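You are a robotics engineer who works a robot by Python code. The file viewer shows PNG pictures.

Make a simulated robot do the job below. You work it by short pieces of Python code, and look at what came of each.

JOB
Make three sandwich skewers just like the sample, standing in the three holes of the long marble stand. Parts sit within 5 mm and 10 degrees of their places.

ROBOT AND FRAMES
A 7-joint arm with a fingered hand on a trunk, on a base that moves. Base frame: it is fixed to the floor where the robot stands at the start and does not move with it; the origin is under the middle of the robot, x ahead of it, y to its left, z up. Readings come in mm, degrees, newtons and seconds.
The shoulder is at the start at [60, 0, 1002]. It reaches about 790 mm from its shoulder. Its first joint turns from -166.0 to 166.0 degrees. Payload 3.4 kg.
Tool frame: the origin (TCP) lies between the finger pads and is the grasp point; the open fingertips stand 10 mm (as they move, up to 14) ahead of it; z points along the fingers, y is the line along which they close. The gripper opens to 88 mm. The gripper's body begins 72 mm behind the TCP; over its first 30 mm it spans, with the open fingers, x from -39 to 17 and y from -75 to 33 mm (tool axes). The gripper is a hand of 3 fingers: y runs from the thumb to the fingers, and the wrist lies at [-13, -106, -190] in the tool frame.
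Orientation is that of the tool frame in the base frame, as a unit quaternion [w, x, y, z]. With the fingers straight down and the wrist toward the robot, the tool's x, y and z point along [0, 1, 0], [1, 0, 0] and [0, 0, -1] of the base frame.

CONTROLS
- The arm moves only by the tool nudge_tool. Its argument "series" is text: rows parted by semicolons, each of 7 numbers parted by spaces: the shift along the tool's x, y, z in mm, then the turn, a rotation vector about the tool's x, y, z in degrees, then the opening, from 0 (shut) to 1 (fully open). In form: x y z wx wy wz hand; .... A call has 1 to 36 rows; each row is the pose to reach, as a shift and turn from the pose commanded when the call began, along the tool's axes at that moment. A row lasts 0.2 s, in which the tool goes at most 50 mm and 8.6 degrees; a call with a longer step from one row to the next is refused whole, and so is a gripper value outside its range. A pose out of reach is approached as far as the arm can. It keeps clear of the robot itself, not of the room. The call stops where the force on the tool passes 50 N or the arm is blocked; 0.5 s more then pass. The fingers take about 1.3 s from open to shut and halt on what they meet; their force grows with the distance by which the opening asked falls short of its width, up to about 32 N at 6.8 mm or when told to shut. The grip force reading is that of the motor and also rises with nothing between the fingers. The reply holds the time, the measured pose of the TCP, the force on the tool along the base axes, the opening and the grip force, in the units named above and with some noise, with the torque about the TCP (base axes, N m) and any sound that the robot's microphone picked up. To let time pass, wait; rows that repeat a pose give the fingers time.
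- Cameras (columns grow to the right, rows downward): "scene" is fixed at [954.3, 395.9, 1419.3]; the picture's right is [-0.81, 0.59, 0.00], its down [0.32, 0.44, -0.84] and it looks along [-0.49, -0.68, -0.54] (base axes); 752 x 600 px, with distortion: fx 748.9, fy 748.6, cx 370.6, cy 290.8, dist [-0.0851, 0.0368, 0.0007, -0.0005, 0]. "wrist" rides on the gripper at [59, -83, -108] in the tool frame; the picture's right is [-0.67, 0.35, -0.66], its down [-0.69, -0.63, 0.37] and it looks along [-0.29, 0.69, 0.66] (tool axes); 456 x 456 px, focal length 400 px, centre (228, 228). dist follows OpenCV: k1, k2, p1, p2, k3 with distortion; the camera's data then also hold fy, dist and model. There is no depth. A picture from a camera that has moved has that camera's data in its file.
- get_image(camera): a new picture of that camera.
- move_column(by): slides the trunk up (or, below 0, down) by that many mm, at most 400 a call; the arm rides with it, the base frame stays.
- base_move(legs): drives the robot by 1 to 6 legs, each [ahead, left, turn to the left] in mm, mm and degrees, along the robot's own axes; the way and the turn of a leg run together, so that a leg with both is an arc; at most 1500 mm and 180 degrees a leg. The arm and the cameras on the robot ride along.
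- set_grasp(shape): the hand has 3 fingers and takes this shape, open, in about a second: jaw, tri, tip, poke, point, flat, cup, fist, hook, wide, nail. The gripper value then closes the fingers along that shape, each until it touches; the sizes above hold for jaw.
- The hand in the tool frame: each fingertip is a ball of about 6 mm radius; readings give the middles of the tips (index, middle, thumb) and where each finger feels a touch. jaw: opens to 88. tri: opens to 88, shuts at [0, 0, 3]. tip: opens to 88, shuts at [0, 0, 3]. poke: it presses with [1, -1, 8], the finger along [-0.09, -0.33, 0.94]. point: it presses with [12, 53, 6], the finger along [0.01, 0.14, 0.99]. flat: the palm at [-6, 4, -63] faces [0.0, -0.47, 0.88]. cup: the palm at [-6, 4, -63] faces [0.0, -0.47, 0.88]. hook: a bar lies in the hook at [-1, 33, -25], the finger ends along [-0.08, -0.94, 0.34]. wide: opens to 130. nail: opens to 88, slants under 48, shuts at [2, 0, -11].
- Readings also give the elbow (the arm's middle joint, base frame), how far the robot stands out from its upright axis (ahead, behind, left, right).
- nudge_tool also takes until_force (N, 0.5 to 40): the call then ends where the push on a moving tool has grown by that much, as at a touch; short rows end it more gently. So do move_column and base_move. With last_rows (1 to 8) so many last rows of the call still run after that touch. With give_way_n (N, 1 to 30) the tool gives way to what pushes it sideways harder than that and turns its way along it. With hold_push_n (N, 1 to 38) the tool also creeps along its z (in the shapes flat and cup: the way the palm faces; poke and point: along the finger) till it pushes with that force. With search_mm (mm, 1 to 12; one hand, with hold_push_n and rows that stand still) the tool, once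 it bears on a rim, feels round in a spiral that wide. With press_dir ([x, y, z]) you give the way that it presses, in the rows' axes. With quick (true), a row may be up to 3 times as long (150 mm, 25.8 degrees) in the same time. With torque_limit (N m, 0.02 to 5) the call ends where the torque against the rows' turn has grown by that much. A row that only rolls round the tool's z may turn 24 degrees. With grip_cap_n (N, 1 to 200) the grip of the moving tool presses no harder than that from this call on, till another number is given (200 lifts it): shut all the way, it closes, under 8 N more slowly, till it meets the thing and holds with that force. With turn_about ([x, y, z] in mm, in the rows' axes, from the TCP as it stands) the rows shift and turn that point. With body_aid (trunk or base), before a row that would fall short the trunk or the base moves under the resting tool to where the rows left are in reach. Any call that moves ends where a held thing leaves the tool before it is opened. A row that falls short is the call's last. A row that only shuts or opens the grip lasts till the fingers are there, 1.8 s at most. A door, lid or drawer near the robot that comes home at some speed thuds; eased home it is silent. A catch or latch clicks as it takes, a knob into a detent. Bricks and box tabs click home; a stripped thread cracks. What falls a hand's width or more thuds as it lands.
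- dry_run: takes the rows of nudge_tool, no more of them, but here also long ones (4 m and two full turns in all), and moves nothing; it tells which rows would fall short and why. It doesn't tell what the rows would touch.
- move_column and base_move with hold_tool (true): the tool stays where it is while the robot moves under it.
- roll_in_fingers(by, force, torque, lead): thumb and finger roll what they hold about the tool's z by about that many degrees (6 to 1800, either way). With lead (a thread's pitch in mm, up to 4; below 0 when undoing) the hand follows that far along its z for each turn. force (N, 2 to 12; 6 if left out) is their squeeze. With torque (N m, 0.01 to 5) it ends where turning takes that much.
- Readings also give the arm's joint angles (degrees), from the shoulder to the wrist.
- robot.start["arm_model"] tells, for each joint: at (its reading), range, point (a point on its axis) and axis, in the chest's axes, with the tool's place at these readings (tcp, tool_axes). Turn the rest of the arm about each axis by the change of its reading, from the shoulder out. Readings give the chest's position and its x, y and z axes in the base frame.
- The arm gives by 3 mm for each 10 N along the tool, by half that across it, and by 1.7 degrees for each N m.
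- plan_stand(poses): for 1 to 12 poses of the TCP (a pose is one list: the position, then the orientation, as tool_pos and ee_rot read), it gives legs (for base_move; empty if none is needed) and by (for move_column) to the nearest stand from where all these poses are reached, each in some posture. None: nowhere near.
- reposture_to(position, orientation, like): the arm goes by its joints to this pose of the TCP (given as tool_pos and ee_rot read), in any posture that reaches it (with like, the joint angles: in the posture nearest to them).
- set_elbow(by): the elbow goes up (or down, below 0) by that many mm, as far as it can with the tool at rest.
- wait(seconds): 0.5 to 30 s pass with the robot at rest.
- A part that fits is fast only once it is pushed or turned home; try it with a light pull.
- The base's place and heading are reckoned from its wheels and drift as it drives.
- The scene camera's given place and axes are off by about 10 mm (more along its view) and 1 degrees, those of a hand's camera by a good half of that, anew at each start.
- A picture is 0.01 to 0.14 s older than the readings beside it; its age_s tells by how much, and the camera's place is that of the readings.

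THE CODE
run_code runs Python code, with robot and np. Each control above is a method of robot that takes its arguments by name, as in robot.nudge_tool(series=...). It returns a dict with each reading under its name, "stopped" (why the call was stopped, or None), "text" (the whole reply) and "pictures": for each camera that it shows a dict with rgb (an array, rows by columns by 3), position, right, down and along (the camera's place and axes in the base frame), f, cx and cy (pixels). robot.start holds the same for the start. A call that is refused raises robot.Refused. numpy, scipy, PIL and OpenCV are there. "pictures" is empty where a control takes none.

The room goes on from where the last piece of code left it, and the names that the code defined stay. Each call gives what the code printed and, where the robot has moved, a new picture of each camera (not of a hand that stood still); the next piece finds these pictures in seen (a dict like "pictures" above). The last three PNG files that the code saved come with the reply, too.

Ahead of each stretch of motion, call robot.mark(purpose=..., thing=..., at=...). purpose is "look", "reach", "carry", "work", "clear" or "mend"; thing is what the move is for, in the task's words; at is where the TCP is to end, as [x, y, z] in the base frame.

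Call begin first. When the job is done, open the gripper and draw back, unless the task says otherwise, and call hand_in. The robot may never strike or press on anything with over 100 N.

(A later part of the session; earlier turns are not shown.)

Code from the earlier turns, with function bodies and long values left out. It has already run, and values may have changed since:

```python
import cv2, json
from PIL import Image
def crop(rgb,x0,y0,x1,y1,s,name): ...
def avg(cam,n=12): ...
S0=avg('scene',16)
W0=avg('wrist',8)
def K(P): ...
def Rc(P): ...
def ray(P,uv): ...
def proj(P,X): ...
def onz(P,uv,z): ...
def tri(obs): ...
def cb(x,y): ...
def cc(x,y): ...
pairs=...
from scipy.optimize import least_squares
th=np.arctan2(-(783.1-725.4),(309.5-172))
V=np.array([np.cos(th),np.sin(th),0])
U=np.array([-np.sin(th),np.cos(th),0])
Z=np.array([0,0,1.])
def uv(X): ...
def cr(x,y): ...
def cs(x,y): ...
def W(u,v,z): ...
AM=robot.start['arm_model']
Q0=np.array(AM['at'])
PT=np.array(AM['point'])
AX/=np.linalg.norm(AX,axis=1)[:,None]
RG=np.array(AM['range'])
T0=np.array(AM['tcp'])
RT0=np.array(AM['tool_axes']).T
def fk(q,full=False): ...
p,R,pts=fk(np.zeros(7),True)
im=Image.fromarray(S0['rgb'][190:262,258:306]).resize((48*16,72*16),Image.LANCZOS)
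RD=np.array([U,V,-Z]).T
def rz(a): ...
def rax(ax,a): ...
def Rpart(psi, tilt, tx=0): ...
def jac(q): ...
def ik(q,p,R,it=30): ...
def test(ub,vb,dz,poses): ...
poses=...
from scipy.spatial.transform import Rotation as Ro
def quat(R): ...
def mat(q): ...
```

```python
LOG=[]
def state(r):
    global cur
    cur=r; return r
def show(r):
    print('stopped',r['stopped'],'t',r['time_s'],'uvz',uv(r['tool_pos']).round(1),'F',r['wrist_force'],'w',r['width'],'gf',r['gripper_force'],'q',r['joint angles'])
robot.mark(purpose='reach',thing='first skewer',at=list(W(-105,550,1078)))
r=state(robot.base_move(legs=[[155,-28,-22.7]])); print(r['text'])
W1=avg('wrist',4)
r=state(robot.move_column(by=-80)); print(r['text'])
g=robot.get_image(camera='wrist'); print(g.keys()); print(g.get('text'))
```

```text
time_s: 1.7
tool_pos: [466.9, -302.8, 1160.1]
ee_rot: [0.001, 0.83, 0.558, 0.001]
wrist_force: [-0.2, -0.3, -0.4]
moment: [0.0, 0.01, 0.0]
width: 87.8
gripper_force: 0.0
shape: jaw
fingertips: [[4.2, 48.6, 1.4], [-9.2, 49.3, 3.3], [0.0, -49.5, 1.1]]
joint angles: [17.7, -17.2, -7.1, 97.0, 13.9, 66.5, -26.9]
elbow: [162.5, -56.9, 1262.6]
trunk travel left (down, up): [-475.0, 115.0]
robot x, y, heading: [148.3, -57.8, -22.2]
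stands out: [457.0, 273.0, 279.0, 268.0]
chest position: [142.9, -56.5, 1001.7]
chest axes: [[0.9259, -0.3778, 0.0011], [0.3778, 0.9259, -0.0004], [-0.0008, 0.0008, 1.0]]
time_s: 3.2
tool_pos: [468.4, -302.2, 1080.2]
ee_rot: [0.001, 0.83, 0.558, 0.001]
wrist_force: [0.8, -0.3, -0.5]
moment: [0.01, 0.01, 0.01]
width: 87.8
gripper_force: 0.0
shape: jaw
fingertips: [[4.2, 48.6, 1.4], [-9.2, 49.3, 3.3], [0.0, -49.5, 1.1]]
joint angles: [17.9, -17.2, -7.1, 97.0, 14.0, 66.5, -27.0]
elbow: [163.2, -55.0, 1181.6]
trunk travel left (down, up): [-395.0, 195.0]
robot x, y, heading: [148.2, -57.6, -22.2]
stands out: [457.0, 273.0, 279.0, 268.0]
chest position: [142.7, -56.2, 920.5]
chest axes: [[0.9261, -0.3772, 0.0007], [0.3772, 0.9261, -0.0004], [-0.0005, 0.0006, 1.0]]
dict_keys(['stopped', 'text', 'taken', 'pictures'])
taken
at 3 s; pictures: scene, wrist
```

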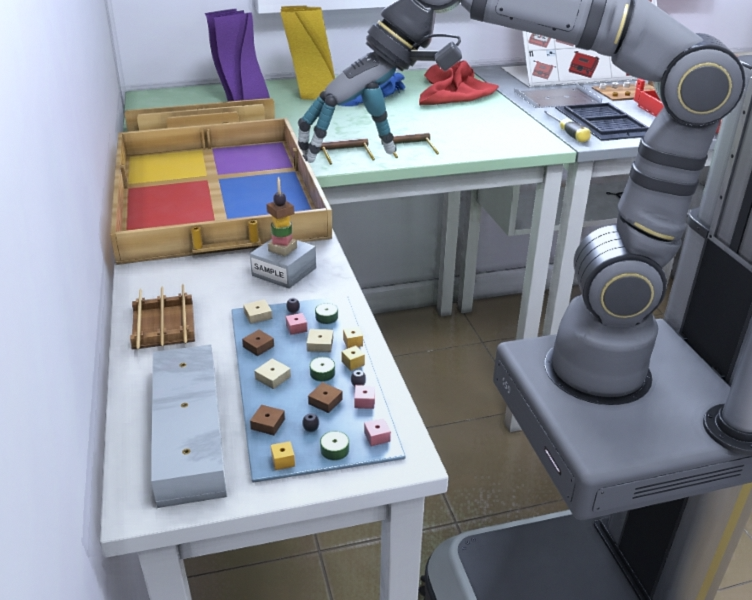

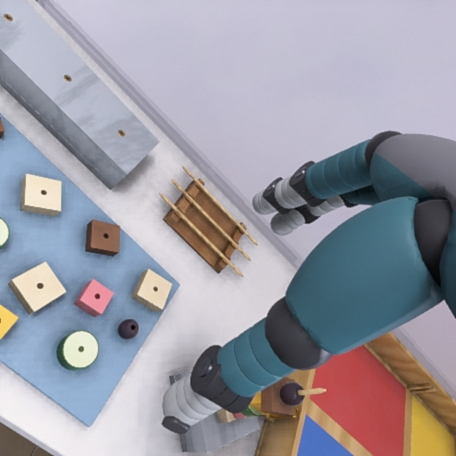

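```python
def avg(cam,n=6,verbose=False):
    ps=[robot.get_image(camera=cam)['pictures'][cam] for _ in range(n)]
    P=dict(ps[-1]); P['rgb']=np.clip(np.mean([p['rgb'].astype(float) for p in ps],0)+.5,0,255).astype(np.uint8)
    for k in('position','right','down','along'):
        P[k]=np.mean([p[k] for p in ps],0)
        if verbose: print(k,np.std([p[k] for p in ps],0)*(1 if k=='position' else 57.3))
    return P
W2=avg('wrist',8,True); S2=avg('scene',6)
Rt=mat(cur['ee_rot']); print(Rt.T@(W2['position']-cur['tool_pos']), (Rt.T@Rc(W2)).T.round(4))
crop(W2['rgb'],0,0,300,456,3,'a.png'); crop(W1['rgb'],0,0,320,456,3,'b.png'); crop(W2['rgb'],150,155,270,285,8,'c.png')
```

```text
position [0. 0. 0.]
right [0. 0. 0.]
down [0. 0. 0.]
along [0. 0. 0.]
[  57.81  -82.42 -107.9 ] [[-0.67  0.35 -0.66]
 [-0.69 -0.63  0.36]
 [-0.29  0.69  0.66]]
at 3 s; pictures: a.png, b.png, c.png
```

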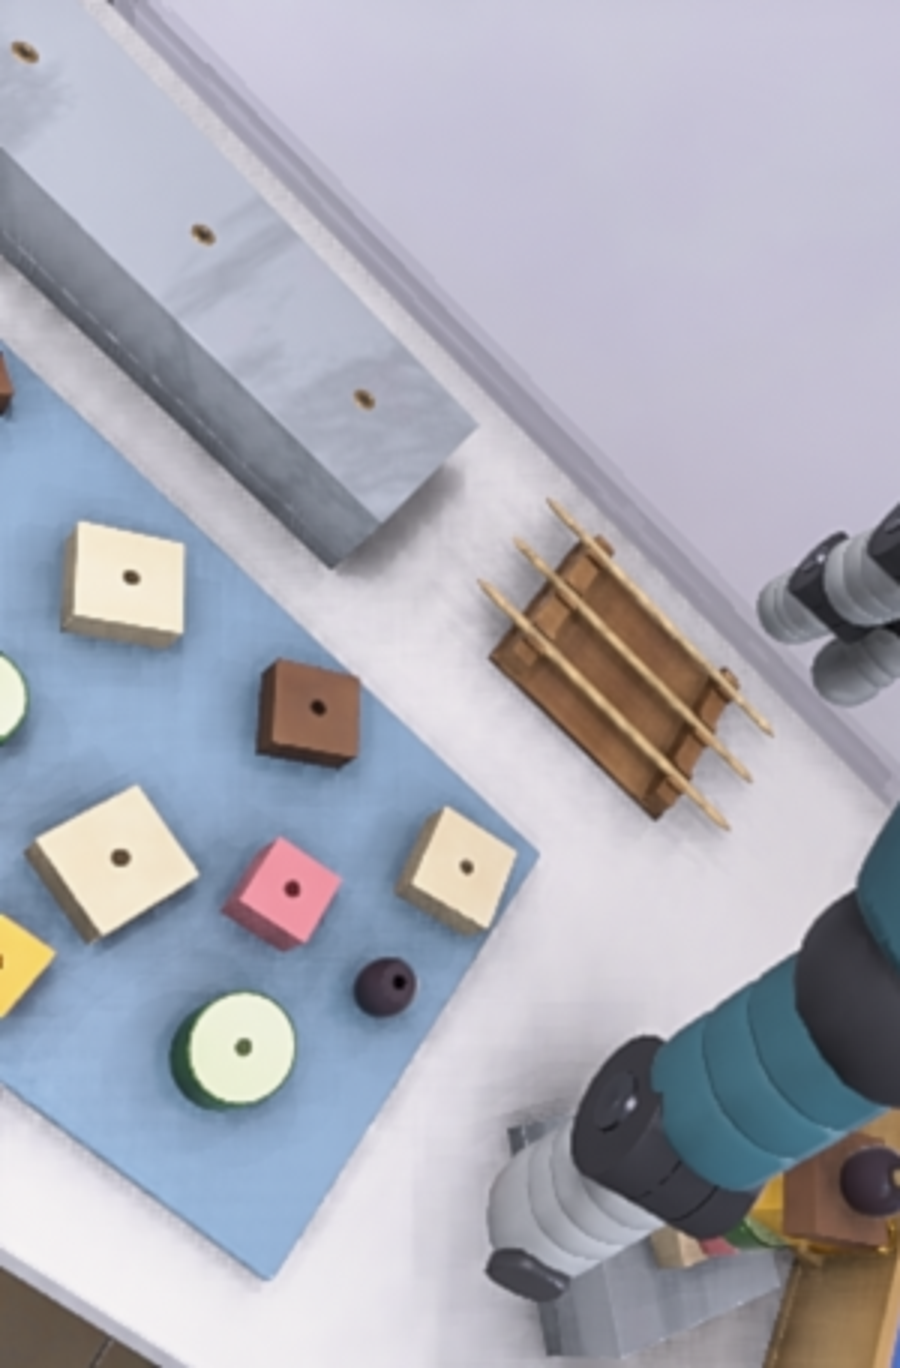

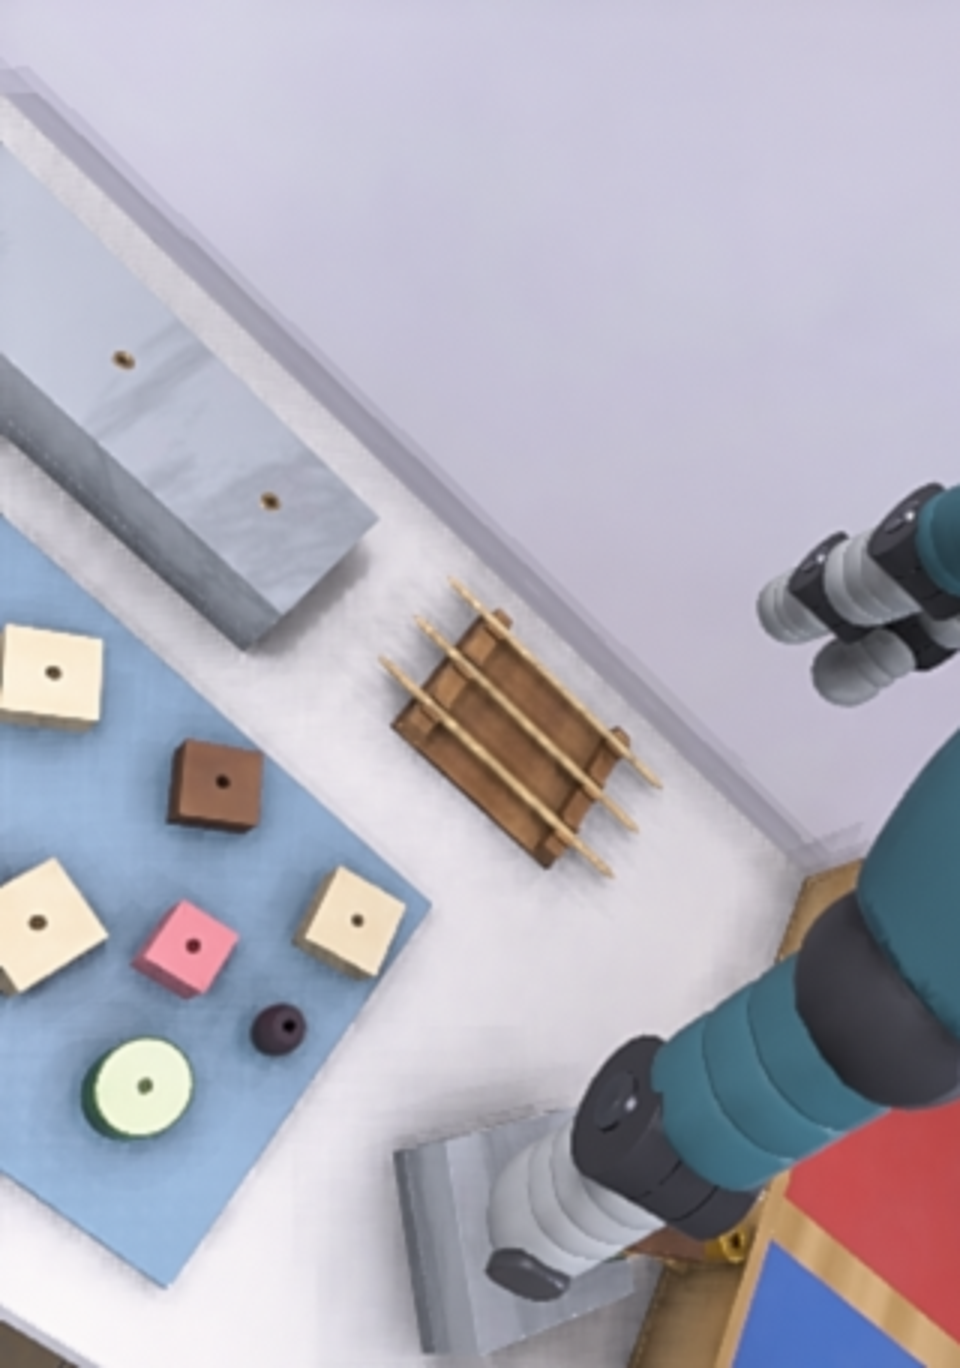

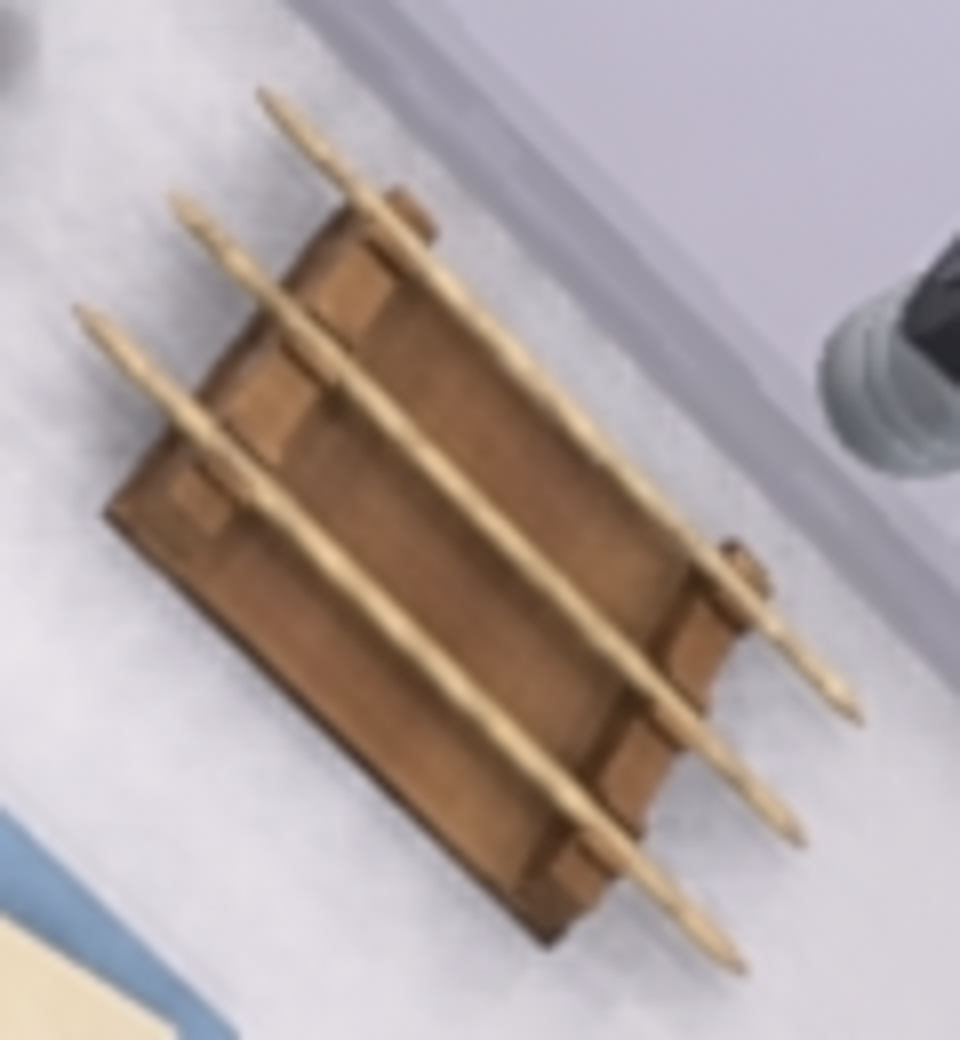

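```python
def blob(P,uv0,rad,ch=None,it=3):
    im=P['rgb'].astype(np.float32); g=im.mean(2) if ch is None else im[...,ch]
    c=np.array(uv0,float); s=4
    for _ in range(it):
        a=np.arange(-rad*1.0,rad*1.0+1e-6,1/s); X,Y=np.meshgrid(a,a)
        pa=cv2.remap(g,(X+c[0]).astype(np.float32),(Y+c[1]).astype(np.float32),cv2.INTER_CUBIC,borderMode=cv2.BORDER_REPLICATE)
        rr=np.hypot(X,Y); bg=np.median(pa[(rr>rad*.85)&(rr<=rad)]); d=(bg-pa)*(rr<=rad)
        w=np.clip(d/d.max()-.25,0,.3)
        c=c+np.array([(w*X).sum(),(w*Y).sum()])/w.sum()
    return c
def c3(x,y): return ((x+.5)/3-.5,(y+.5)/3-.5)
def c8(x,y): return (150+(x+.5)/8-.5,155+(y+.5)/8-.5)
Sobs={k:cb(*a) for k,(a,b) in pairs.items() if k[:2] not in('sk','ma')}
Sobs.update({'br3':cb(592,274),'wb2':cb(840,265),'wb3':cb(590,149),'ham3':cb(745,196),'ol3':cb(733,120)})
W0obs={k:cc(*b) for k,(a,b) in pairs.items() if k[:2] not in('sk','ma') and k!='ch3'}
W1obs={'h2':c3(123,359),'h3':c3(270,501),'wb1':c3(53,673),'br3':c3(223,782),'wb2':c3(38,922),'ham3':c3(193,946),'wb3':c3(357,920),'cu3':c3(145,1086),'ol3':c3(289,1026)}
W2obs={'h1':c3(25,52),'h2':c3(203,234),'h3':c3(364,399),'wb1':c3(131,577),'br3':c3(318,707),'wb2':c3(121,857),'ham3':c3(292,889),'wb3':c3(466,867),'cu3':c3(243,1047),'ol3':c3(399,982)}
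def refine(P,obs,rad):
    o={}
    for k,p in obs.items():
        if k[:2]=='ol': o[k]=(np.array(p),.6)
        else:
            st=k in('h1','h2','h3')
            o[k]=(blob(P,p,rad*(1.3 if st else 1),2 if st else None),.2)
            if np.linalg.norm(o[k][0]-p)>.8: print(k,o[k][0]-p)
    return o
OS=refine(S0,Sobs,4); O0=refine(W0,W0obs,4); O1=refine(W1,W1obs,5); O2=refine(W2,W2obs,5.5)
for k,p in zip(['s1f','s1n','s2f','s2n','s3f','s3n'],[(628,88),(657,685),(421,113),(424,712),(206,135),(180,742)]): OS[k]=(np.array(cr(*p)),.7)
for k,p in zip(['s1f','s1n','s2f','s2n','s3f','s3n'],[(746,973),(76,306),(805,845),(171,194),(862,721),(260,89)]): O2[k]=(np.array(c8(*p)),.6)
for k,p in zip(['s1f','s1n','s2f','s2n','s3f','s3n'],[(612,877),(381,657),(637,831),(417,617),(661,787),(451,578)]): O1[k]=(np.array(c3(*p)),.7)
OS['stip']=(np.array(cs(303,58)),.7); O2['stip']=(np.array((326.5,390.5)),1.)
for P in(W0,seen['wrist']): pass
print(seen['wrist']['position'],W2['position'],cur['tool_pos'])
Rs=mat(robot.start['ee_rot']); print(Rs.T@(W0['position']-robot.start['tool_pos'])); print((Rs.T@Rc(W0)).T.round(4).tolist())
RCT=RT=np.array([[0,1,0],[1,0,0],[0,0,-1.]]).T@Rc(W0); PCT=np.array([58.8,-83.4,-108.1])
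VIEWS=[dict(P=W0,obs=O0,base=True),dict(P=W1,obs=O1),dict(P=W2,obs=O2)]
def toolpose(P):
    R=Rc(P)@RCT.T; return P['position']-R@PCT,R
print(toolpose(W2),Ro.from_matrix(toolpose(W2)[1]@mat(cur['ee_rot']).T).as_rotvec(degrees=True))
def mk(P,pos,R):
    Q=dict(P); Q['position']=pos; Q['right'],Q['down'],Q['along']=R.T; return Q
def rv(w): return Ro.from_rotvec(np.radians(w)).as_matrix()
def pj(P,pos,R,X):
    c=(np.atleast_2d(X)-pos)@R; x=c[:,0]/c[:,2]; y=c[:,1]/c[:,2]
    if 'dist' in P:
        k1,k2,p1,p2,k3=P['dist']; r2=x*x+y*y; f=1+k1*r2+k2*r2*r2
        x,y=x*f+2*p1*x*y+p2*(r2+2*x*x),y*f+p1*(r2+2*y*y)+2*p2*x*y
    return np.c_[P['f']*x+P['cx']+PP0,P.get('fy',P['f'])*y+P['cy']+PP0]
PP0=0.
CAL=dict(s=np.zeros(6),w=np.zeros(6))
def scam(c=None,P=None):
    c=CAL['s'] if c is None else c; return S0['position']+c[:3],rv(c[3:])@Rc(S0)
def wmount(c=None):
    c=CAL['w'] if c is None else c; return PCT+c[:3],rv(c[3:])@RCT
def SC(P): return mk(P,*scam())
def WC(P):
    p,R=toolpose(P); a,B=wmount(); return mk(P,p+R@a,R@B)
LM={}
TOOLOBS=[]   # (picture of wrist giving the pose, 'scene'/'wrist', point in tool frame or name, pixel, sigma)
def BA(verbose=True):
    names=sorted(set(OS)|{k for v in VIEWS for k in v['obs']})
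    for k in names:
        if k not in LM:
            ob=([(SC(S0),OS[k][0])] if k in OS else [])+[(WC(v['P']),v['obs'][k][0]) for v in VIEWS if k in v['obs']]
            LM[k]=tri(ob)[0]
    ix={k:i for i,k in enumerate(names)}; nv=len(VIEWS)
    tp=[toolpose(v['P']) for v in VIEWS]
    x0=np.r_[CAL['s'],CAL['w'],np.concatenate([v.get('d',np.zeros(6)) for v in VIEWS]),np.concatenate([LM[k] for k in names])]
    sk=list(OS); si=[ix[k] for k in sk]; so=np.array([OS[k][0] for k in sk]); ss=np.array([OS[k][1] for k in sk])[:,None]
    vv=[([ix[k] for k in v['obs']],np.array([o[0] for o in v['obs'].values()]).reshape(-1,2),np.array([o[1] for o in v['obs'].values()]).reshape(-1,1)) for v in VIEWS]
    def res(x,parts=False):
        L=x[12+6*nv:].reshape(-1,3); sp,sR=scam(x[:6]); a,B=wmount(x[6:12])
        out=[((pj(S0,sp,sR,L[si])-so)/ss).ravel()]; pri=[x[:6]/[10,10,10,1,1,1],x[6:12]/[4,4,4,.6,.6,.6]]
        for i,v in enumerate(VIEWS):
            d=x[12+6*i:18+6*i]; p,R=tp[i]; p=p+d[:3]; R=rv(d[3:])@R
            o=[((pj(v['P'],p+R@a,R@B,L[vv[i][0]])-vv[i][1])/vv[i][2]).ravel()]
            for cam,X,px,s in v.get('tool',[]):
                o.append(((pj(S0,sp,sR,p+R@X) if cam=='scene' else pj(v['P'],a,B,np.array(X,float)))[0]-px)/s)
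            out.append(np.concatenate(o))
            pri.append(d/([6,6,1,.1,.1,.7] if v.get('base') else [.5,.5,.5,.08,.08,.08]))
        for g in('h','wb','br','cu','ch','ham','ol'):
            zz=L[[ix[g+str(i)] for i in(1,2,3) if g+str(i) in ix],2]; pri.append((zz-zz.mean())/.1)
        zz=L[[ix[k] for k in('s1f','s1n','s2f','s2n','s3f','s3n')],2]; pri.append((zz-zz.mean())/.1)
        h=L[[ix['h1'],ix['h2'],ix['h3']]]; pri.append((h[0]+h[2]-2*h[1])/.1)
        if KNOWN: pri.append([(np.linalg.norm(h[0]-h[2])-150)/.2])
        return out if parts else np.concatenate(out+pri)
    s=least_squares(res,x0,loss='soft_l1',f_scale=2,x_scale='jac'); x=s.x
    CAL['s']=x[:6];CAL['w']=x[6:12]
    for i,v in enumerate(VIEWS): v['d']=x[12+6*i:18+6*i]
    for k in names: LM[k]=x[12+6*nv:].reshape(-1,3)[ix[k]]
    sd=np.sqrt(np.diag(np.linalg.inv(s.jac.T@s.jac)))
    if verbose:
        print('cost',s.cost,'scene',x[:6],'wrist',x[6:12],'sd',sd[:12])
        for i,o in enumerate(res(x,True)): print(i,'rms',np.sqrt((o**2).mean()).round(2),VIEWS[i-1]['d'] if i else '')
    return sd
KNOWN=False
BA()
for k in LM: print(k,uv(LM[k]))
```

```text
[ 413.6 -217.5 1187.9] [ 413.6 -217.5 1187.9] [468.4, -302.2, 1080.2]
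[  58.8  -83.6 -108.1]
[[-0.6698, 0.3465, -0.6567], [-0.685, -0.6298, 0.3663], [-0.2867, 0.6952, 0.6592]]
(array([ 468.69, -303.38, 1079.79]), array([[ 0.38,  0.93, -0.  ],
       [ 0.93, -0.38, -0.  ],
       [-0.  , -0.  , -1.  ]])) [0.02 0.19 0.07]
Traceback (most recent call last):
  File "code9", line 98, in <module>
    BA()
    ~~^^
  File "code9", line 66, in BA
    LM[k]=tri(ob)[0]
          ~~~^^^^
  File "code2", line 27, in tri
    X=np.linalg.solve(A,b)
numpy.linalg.LinAlgError: Singular matrix
at 3 s; pictures: none, as the robot has not moved
```

```python
O0['ch3']=(np.array(cc(360,713)),.7)
BA()
for k in LM: print(k,uv(LM[k]))
print(np.linalg.norm(LM['h1']-LM['h3']),[np.linalg.norm(LM['s%df'%i]-LM['s%dn'%i]) for i in(1,2,3)])
```

```text
cost 8.14828723141239 scene [ 0.05 -6.6   0.33  0.13  0.41  0.02] wrist [ 1.14 -1.23  0.08  0.49  0.03 -0.06] sd [6.75 6.96 4.77 0.13 0.15 0.42 3.75 3.76 3.74 0.2  0.16 0.42]
0 rms 0.32 
1 rms 0.24 [-2.19 -5.2  -0.3  -0.01  0.02  0.17]
2 rms 0.36 [-0.03 -0.31  0.25 -0.04 -0.   -0.01]
3 rms 0.15 [ 0.04  0.37 -0.17  0.05 -0.01  0.01]
br1 [ 77.65 695.48 841.88]
br2 [ 53.43 623.98 841.88]
br3 [-73.37 690.54 841.87]
ch1 [140.41 686.18 845.86]
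ch2 [-11.54 576.53 845.86]
ch3 [-54.6  567.55 845.87]
cu1 [135.13 628.2  842.08]
cu2 [ -0.65 618.09 842.09]
cu3 [-121.17  590.89  842.06]
h1 [138.16 785.59 862.02]
h2 [ 63.71 785.79 862.02]
h3 [-10.73 785.98 862.01]
ham1 [125.46 577.8  843.91]
ham2 [ 63.77 578.22 843.9 ]
ham3 [-103.73  635.52  843.91]
ol1 [ 95.13 647.95 845.91]
ol2 [ 30.19 578.57 845.91]
ol3 [-147.94  633.83  845.92]
s1f [-234.5   784.39  839.89]
s1n [-86.61 783.8  839.88]
s2f [-234.3   814.23  839.89]
s2n [-86.69 813.74 839.88]
s3f [-234.16  845.13  839.89]
s3n [-86.63 844.67 839.88]
stip [-267.44  631.16  981.63]
wb1 [ -5.01 679.68 841.89]
wb2 [-60.51 610.48 841.88]
wb3 [-146.59  683.64  841.88]
148.8935645776805 [np.float64(147.89298121525823), np.float64(147.60284945145608), np.float64(147.52730076390813)]
at 3 s; pictures: none, as the robot has not moved
```

```python
KNOWN=True; BA()
print({k:uv(LM[k]).round(1) for k in('h1','h3','s1f','s1n','wb1')})
GRIP=1.0
def pose_now():
    P=robot.get_image(camera='wrist')['pictures']['wrist']; return toolpose(P)
def rows_for(wps,g1=None,vmax=220,wmax=38,start=None,gspan=(0,1),hold=0,blend=25,nmin=3):
    # wps: list of (p,R) ; smooth path with rounded corners and eased timing
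    p0,R0=start if start is not None else pose_now()
    Ps=[p0]+[np.array(w[0],float) for w in wps]; Rs=[R0]+[w[1] for w in wps]
    pts=[];rvs=[]
    for i in range(len(wps)):
        w=Ro.from_matrix(Rs[i].T@Rs[i+1]).as_rotvec()
        L=max(np.linalg.norm(Ps[i+1]-Ps[i]),np.degrees(np.linalg.norm(w))*vmax/wmax,1)
        for s in np.arange(0,1,1/np.ceil(L)):
            pts.append(R0.T@(Ps[i]+s*(Ps[i+1]-Ps[i])-p0)); rvs.append(Ro.from_matrix(R0.T@Rs[i]@Ro.from_rotvec(w*s).as_matrix()).as_rotvec(degrees=True))
    pts.append(R0.T@(Ps[-1]-p0)); rvs.append(Ro.from_matrix(R0.T@Rs[-1]).as_rotvec(degrees=True))
    A=np.c_[pts,rvs]; N=len(A)
    if len(wps)>1 and blend:
        B=A.copy()
        for i in range(N):
            h=min(blend,i,N-1-i); B[i]=A[i-h:i+h+1].mean(0)
        A=B
    n=max(nmin,int(np.ceil(N/(vmax*.2)))+2)
    while True:
        vel=np.minimum(1,np.minimum(np.arange(n)+.6,(n-1-np.arange(n))*.7+.35)/2.0); s=np.cumsum(vel)/vel.sum()*(N-1)
        rows=np.array([np.interp(s,np.arange(N),A[:,j]) for j in range(6)]).T
        d=np.diff(np.vstack([np.zeros(6),rows]),axis=0)
        if np.linalg.norm(d[:,:3],axis=1).max()<=min(49,vmax*.2*1.05) and np.linalg.norm(d[:,3:],axis=1).max()<=8.3: break
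        n+=1
    g1=GRIP if g1 is None else g1
    g=GRIP+(g1-GRIP)*np.clip(((np.arange(n)+1)/n-gspan[0])/(gspan[1]-gspan[0]),0,1)
    rows=np.c_[rows,g]
    if hold: rows=np.vstack([rows]+[rows[-1]]*hold)
    return rows
def ser(rows): return '; '.join(' '.join('%.3f'%a for a in r) for r in rows)
def go(wps,g1=None,dry=False,opts={},**kw):
    global GRIP
    rows=rows_for(wps,g1,**kw)
    if dry:
        print(len(rows),robot.dry_run(series=ser(rows))['text']); return
    r=state(robot.nudge_tool(series=ser(rows),**opts)); GRIP=rows[-1,6]; show(r)
    p,R=pose_now(); print('   err',uv(p-wps[-1][0]).round(1),Ro.from_matrix(R@wps[-1][1].T).as_rotvec(degrees=True).round(2),'n',len(rows)); return r
def skdir(i):
    d=LM['s%dn'%i]-LM['s%df'%i]; d[2]=0; return d/np.linalg.norm(d)
def skpose(i,tx=0,off=17.5):
    d=skdir(i); R=np.array([d,np.cross(-Z,d),-Z]).T@rax([1,0,0],tx)
    return (LM['s%dn'%i]+LM['s%df'%i])/2+off*d,R
p,R=skpose(1); print(uv(p))
go([(p+35*Z,R)],16/88,dry=True)
```

```text
cost 8.515123758167594 scene [ 3.32 -2.82  1.52  0.13  0.39  0.03] wrist [ 0.61 -1.33  0.27  0.48  0.01 -0.05] sd [5.64 5.25 4.58 0.13 0.15 0.42 3.65 3.76 3.74 0.2  0.15 0.42]
0 rms 0.32 
1 rms 0.24 [-3.2  -3.97 -0.18 -0.01  0.02  0.17]
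2 rms 0.37 [-0.04 -0.32  0.4  -0.05 -0.01 -0.01]
3 rms 0.16 [ 0.06  0.35 -0.35  0.05  0.01  0.  ]
{'h1': array([138.7, 787.8, 859.2]), 'h3': array([-11.3, 788.2, 859.2]), 's1f': array([-236.7,  786.7,  837. ]), 's1n': array([-87.7, 786. , 836.9]), 'wb1': array([ -5.5, 681.2, 839. ])}
[-144.67  786.27  836.95]
10 every row is in reach
fingertips at the last pose, as now bent (base frame): [[716.0, -452.0, 870.0], [712.0, -466.0, 869.0], [623.0, -419.0, 870.0]]
at 3 s; pictures: scene, wrist
```

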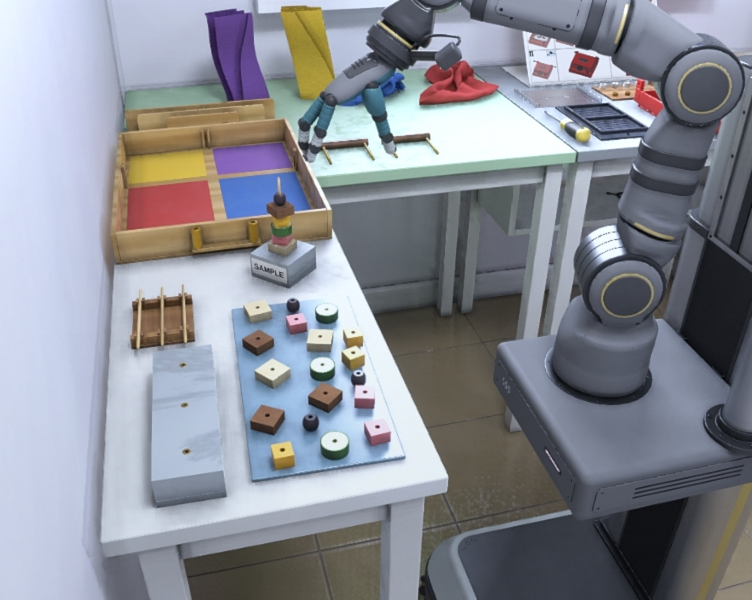

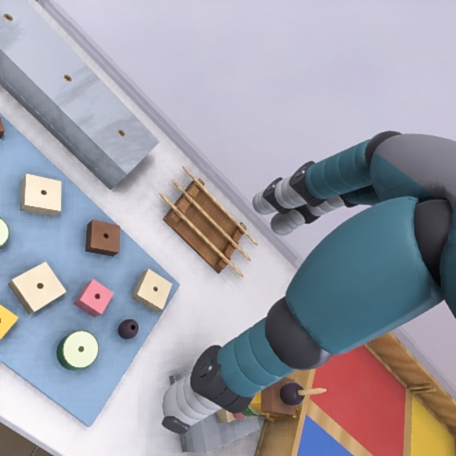

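```python
robot.mark(purpose='reach',thing='first skewer',at=list(p))
r=go([(p+40*Z,R)],16/88,gspan=(0,.8)); print(r['fingertips'],r['elbow'],r['chest position'])
W3=avg('wrist',4); S3=avg('scene',4)
def overlay(P,pts,box,s,name,lines=()):
    x0,y0,x1,y1=[int(b) for b in box]; H,Wd=P['rgb'].shape[:2]; x0=max(x0,0);y0=max(y0,0);x1=min(x1,Wd);y1=min(y1,H)
    im=np.array(Image.fromarray(P['rgb'][y0:y1,x0:x1]).resize(((x1-x0)*s,(y1-y0)*s),Image.BICUBIC))
    f=lambda X:(pj(P,P['position'],Rc(P),np.array(X,float))-[x0-.5,y0-.5])*s-.5
    for X in pts:
        q=f(X)[0]
        if np.abs(q).max()<1e4: cv2.drawMarker(im,(int(round(q[0])),int(round(q[1]))),(255,0,0),cv2.MARKER_CROSS,9,1)
    for L in lines:
        cv2.polylines(im,[(f(L)*16).round().astype(np.int32)],False,(0,255,0),1,cv2.LINE_AA,4)
    if name: Image.fromarray(im).save(name)
    return im
def tips(P,r=None):
    p,R=toolpose(P); return [p+R@np.array(t) for t in (r or cur)['fingertips']]
overlay(WC(W3),list(LM.values())+tips(W3),(0,0,456,456),3,'a.png')
overlay(SC(S3),list(LM.values())+tips(W3),(100,170,280,370),6,'b.png')
```

```text
stopped None t 6.4 uvz [-145.3  786.7  876. ] F [-0.2, -0.4, 0.2] w 15.5 gf 0.0 q [16.5, 37.0, -5.2, 67.6, 22.1, 41.9, -31.3]
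   err [-0.5  1.5 -0.1] [-0.04 -0.04 -0.02] n 10
[[5.9, 12.3, 3.3], [-8.9, 13.8, 2.1], [0.2, -14.9, 2.8]] [341.3, -196.3, 1108.7] [143.2, -56.5, 920.6]
at 6 s; pictures: scene, wrist, a.png, b.png
```

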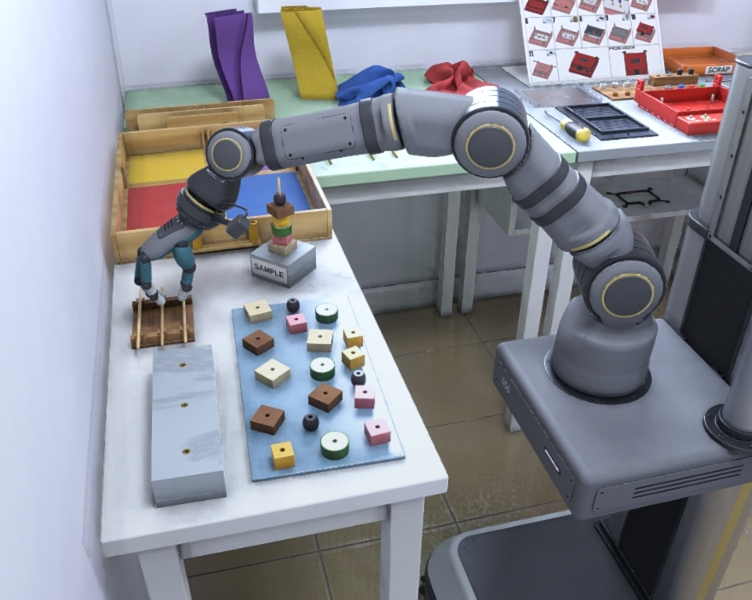

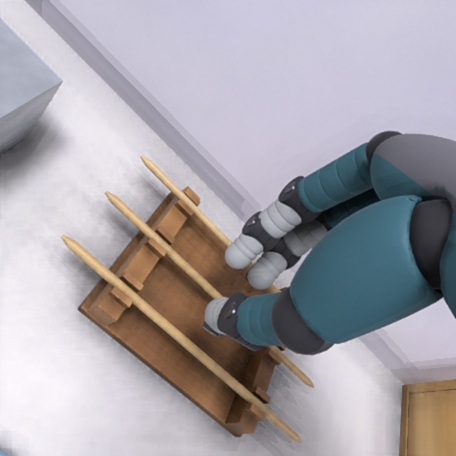

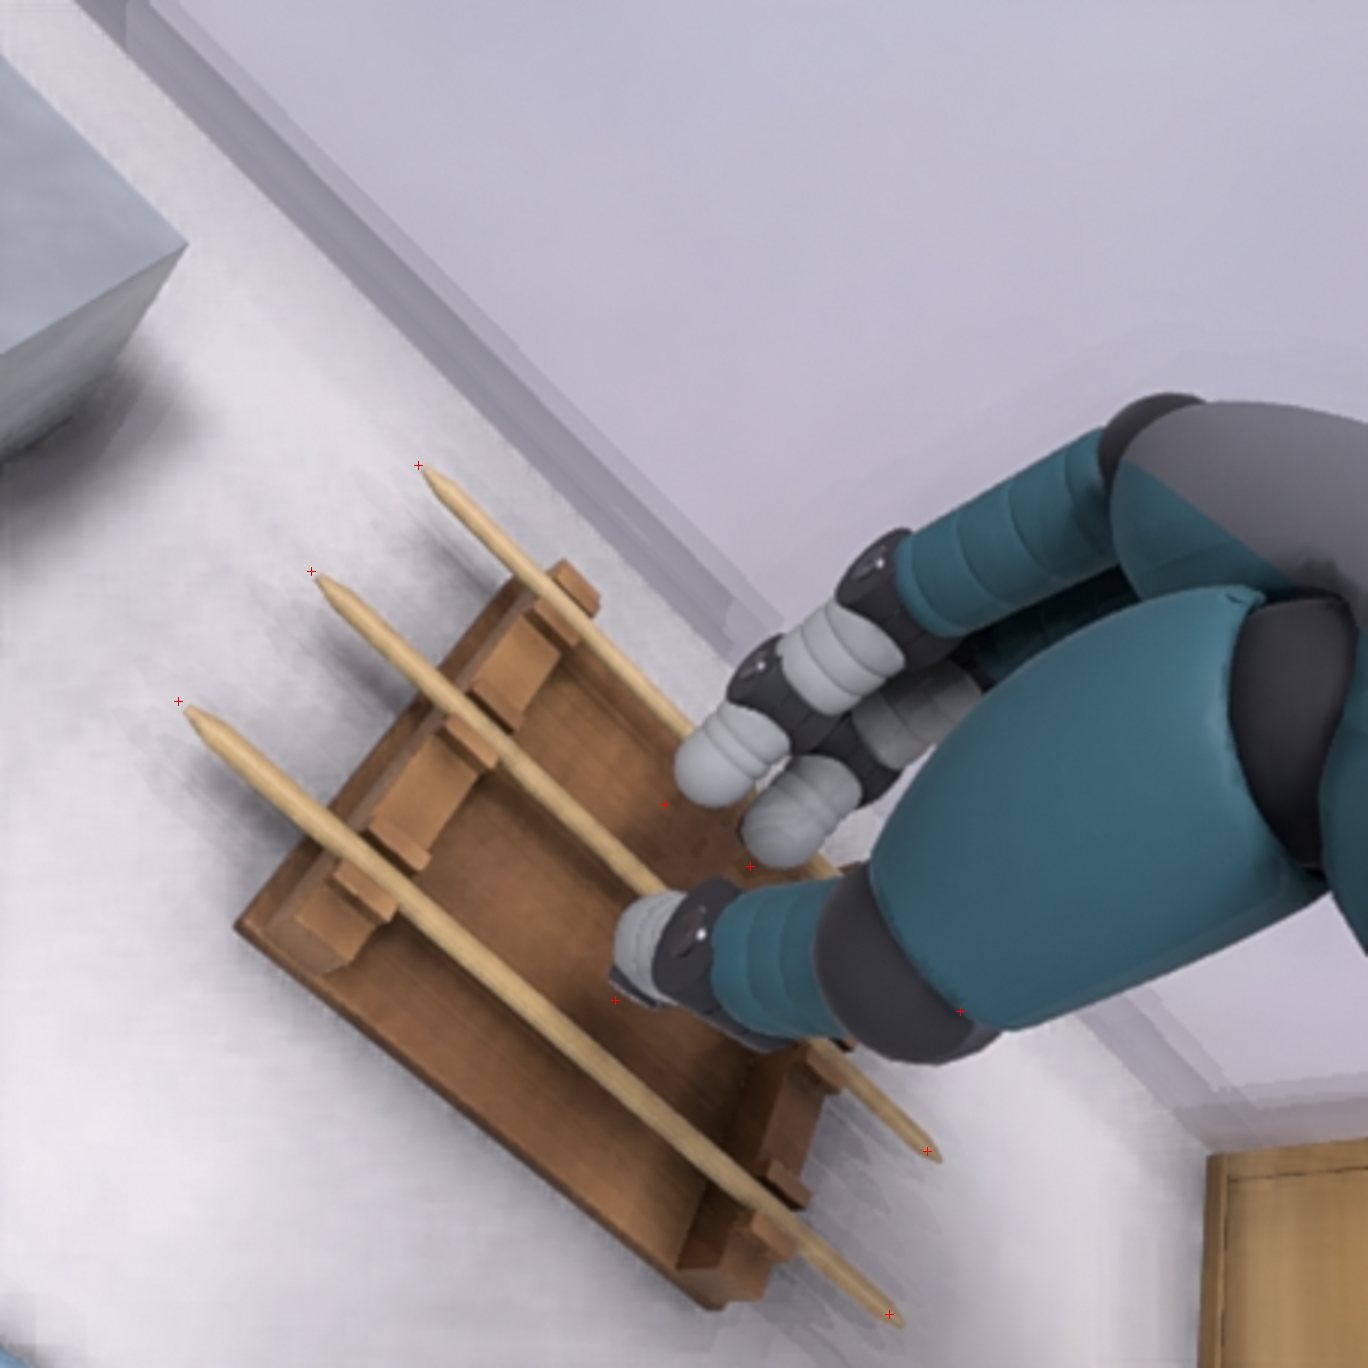

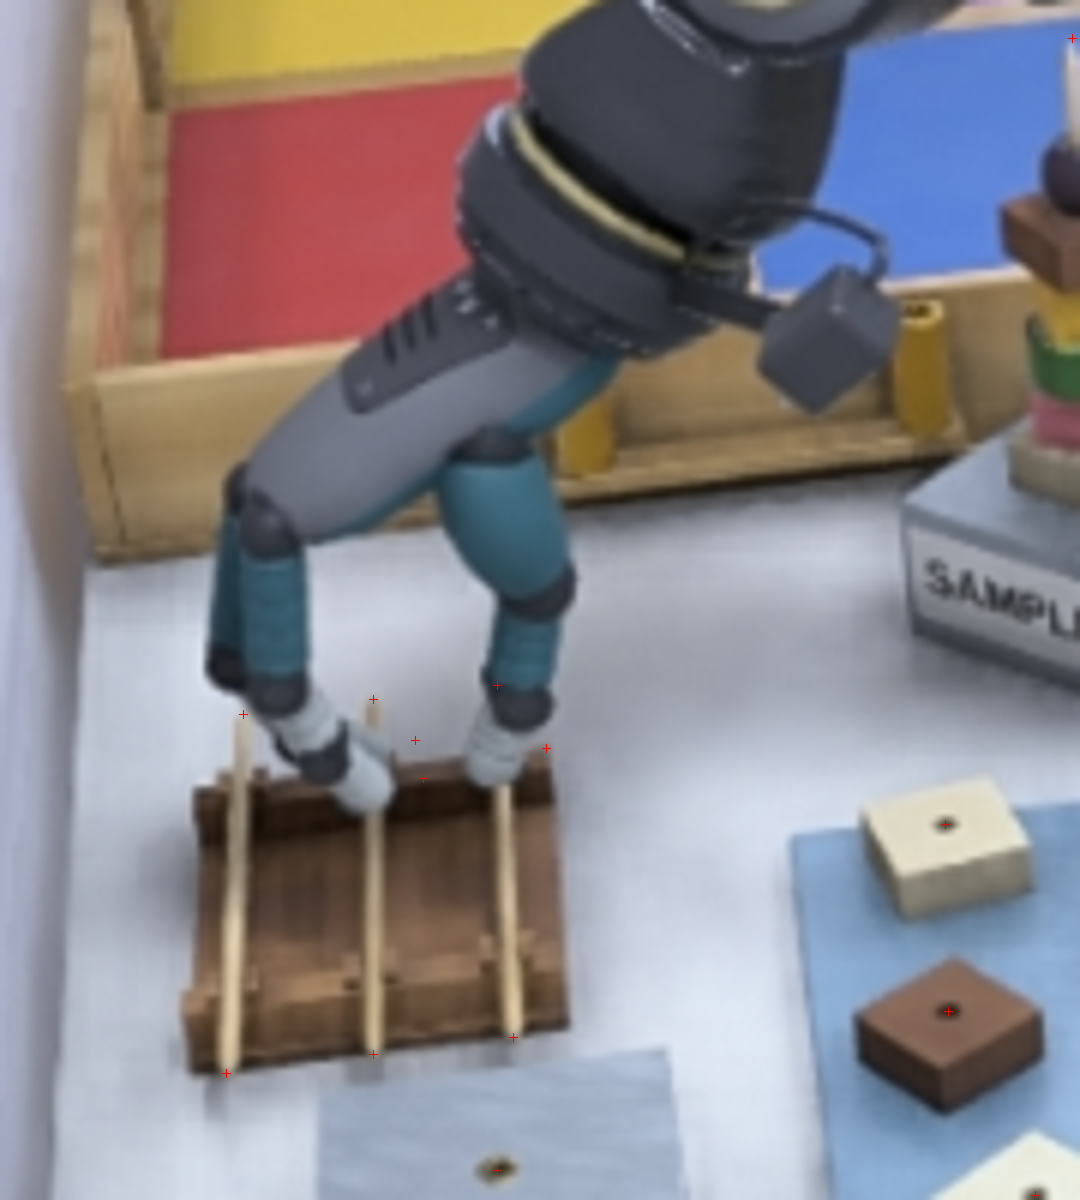

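```python
crop(W3['rgb'],195,225,295,345,9,'a.png'); crop(S3['rgb'],140,275,200,315,16,'b.png')
FT3=np.array(cur['fingertips'])
```

```text
at 6 s; pictures: a.png, b.png
```

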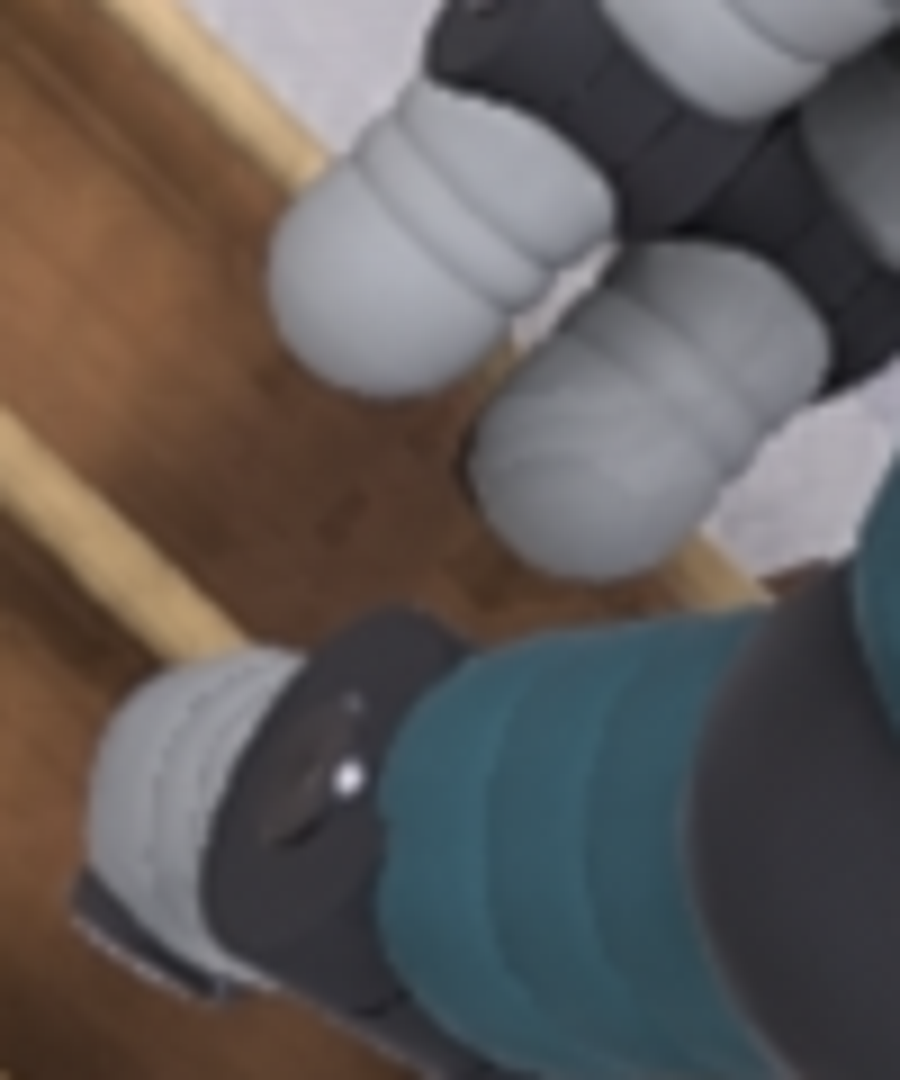

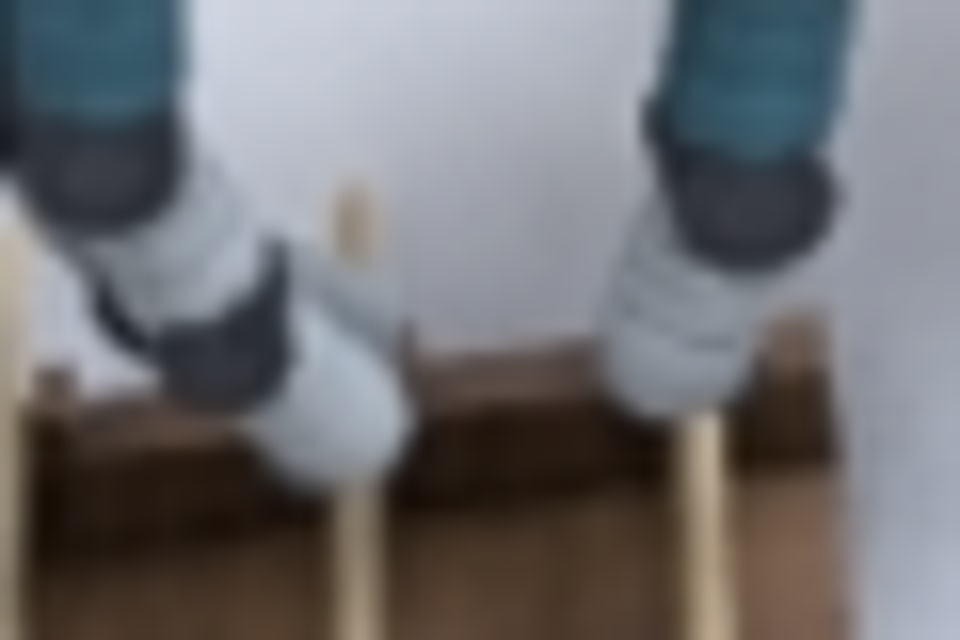

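```python
def cz(x0,y0,s): return lambda x,y:np.array((x0+(x+.5)/s-.5,y0+(y+.5)/s-.5))
a=cz(195,225,9); b=cz(140,275,16)
O3={k:(np.array(c3(*p)),.6) for k,p in {'s1n':(186,708),'s1f':(903,1325),'s2n':(318,576),'s3n':(423,468),'s3f':(941,1161)}.items()}
VIEWS.append(dict(P=W3,obs=O3,tool=[('wrist',FT3[0],a(392,272),1.5),('wrist',FT3[1],a(597,457),1.5),('wrist',FT3[2],a(235,825),3),
  ('scene',FT3[0],b(338,420),.6),('scene',FT3[2],b(677,345),.6),('scene',FT3[1],b(328,315),1.)]))
BA()
for k in('h1','h2','h3','s1f','s1n','s2n','s3n','wb1','stip'): print(k,uv(LM[k]))
print([np.linalg.norm(LM['s%df'%i]-LM['s%dn'%i]) for i in(1,2,3)])
overlay(WC(W3),list(LM.values())+tips(W3),(30,130,350,456),3,'a.png')
overlay(SC(S3),list(LM.values())+tips(W3),(120,230,220,370),7,'b.png')
S=SC(S0)
for n,p in [('tab back',(101,541)),('tab back',(114,265))]: print(uv(onz(S,p,LM['h1'][2]-40)))
w=WC(W3)
for p in [(75,3),(400,340),(720,650),(1205,1150)]: print('edge',uv(onz(w,c3(*p),LM['h1'][2]-40)))
for dz in(37,40): print('plate',uv(onz(w,c3(237,928),LM['h1'][2]-dz)),uv(onz(S,cr(747,662),LM['h1'][2]-dz)))
```

```text
cost 184.70859439383943 scene [-0.43 -0.1   1.37  0.11  0.43 -0.44] wrist [  4.55 -11.76  -0.47   0.47   0.07   0.31] sd [3.78 2.57 2.48 0.13 0.12 0.23 0.77 0.83 0.93 0.12 0.13 0.19]
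0 rms 1.1 
1 rms 0.24 [ 0.46  0.13  0.09 -0.01  0.01  0.13]
2 rms 1.2 [-0.13 -0.38  0.41 -0.02 -0.01 -0.04]
3 rms 1.17 [-0.04  0.36 -0.22  0.08  0.   -0.03]
4 rms 13.08 [ 0.18  0.01 -0.2  -0.06 -0.01  0.06]
h1 [140.55 778.07 860.87]
h2 [ 65.61 777.66 860.86]
h3 [ -9.31 777.26 860.86]
s1f [-234.94  774.7   838.79]
s1n [-85.43 774.89 838.77]
s2n [-85.62 804.97 838.78]
s3n [-85.52 835.88 838.78]
wb1 [ -2.73 670.48 840.62]
stip [-266.07  619.65  981.14]
[np.float64(149.50237886293885), np.float64(148.34538327340226), np.float64(147.88492013569052)]
[206.79 868.63 820.87]
[-345.57  880.44  820.87]
edge [  9.8  873.59 820.87]
edge [-66.37 873.6  820.87]
edge [-156.42  878.47  820.87]
edge [-347.74  880.33  820.87]
plate [-110.95  763.2   823.87] [-107.44  763.46  823.87]
plate [-111.48  764.52  820.87] [-111.67  763.65  820.87]
at 6 s; pictures: a.png, b.png
```

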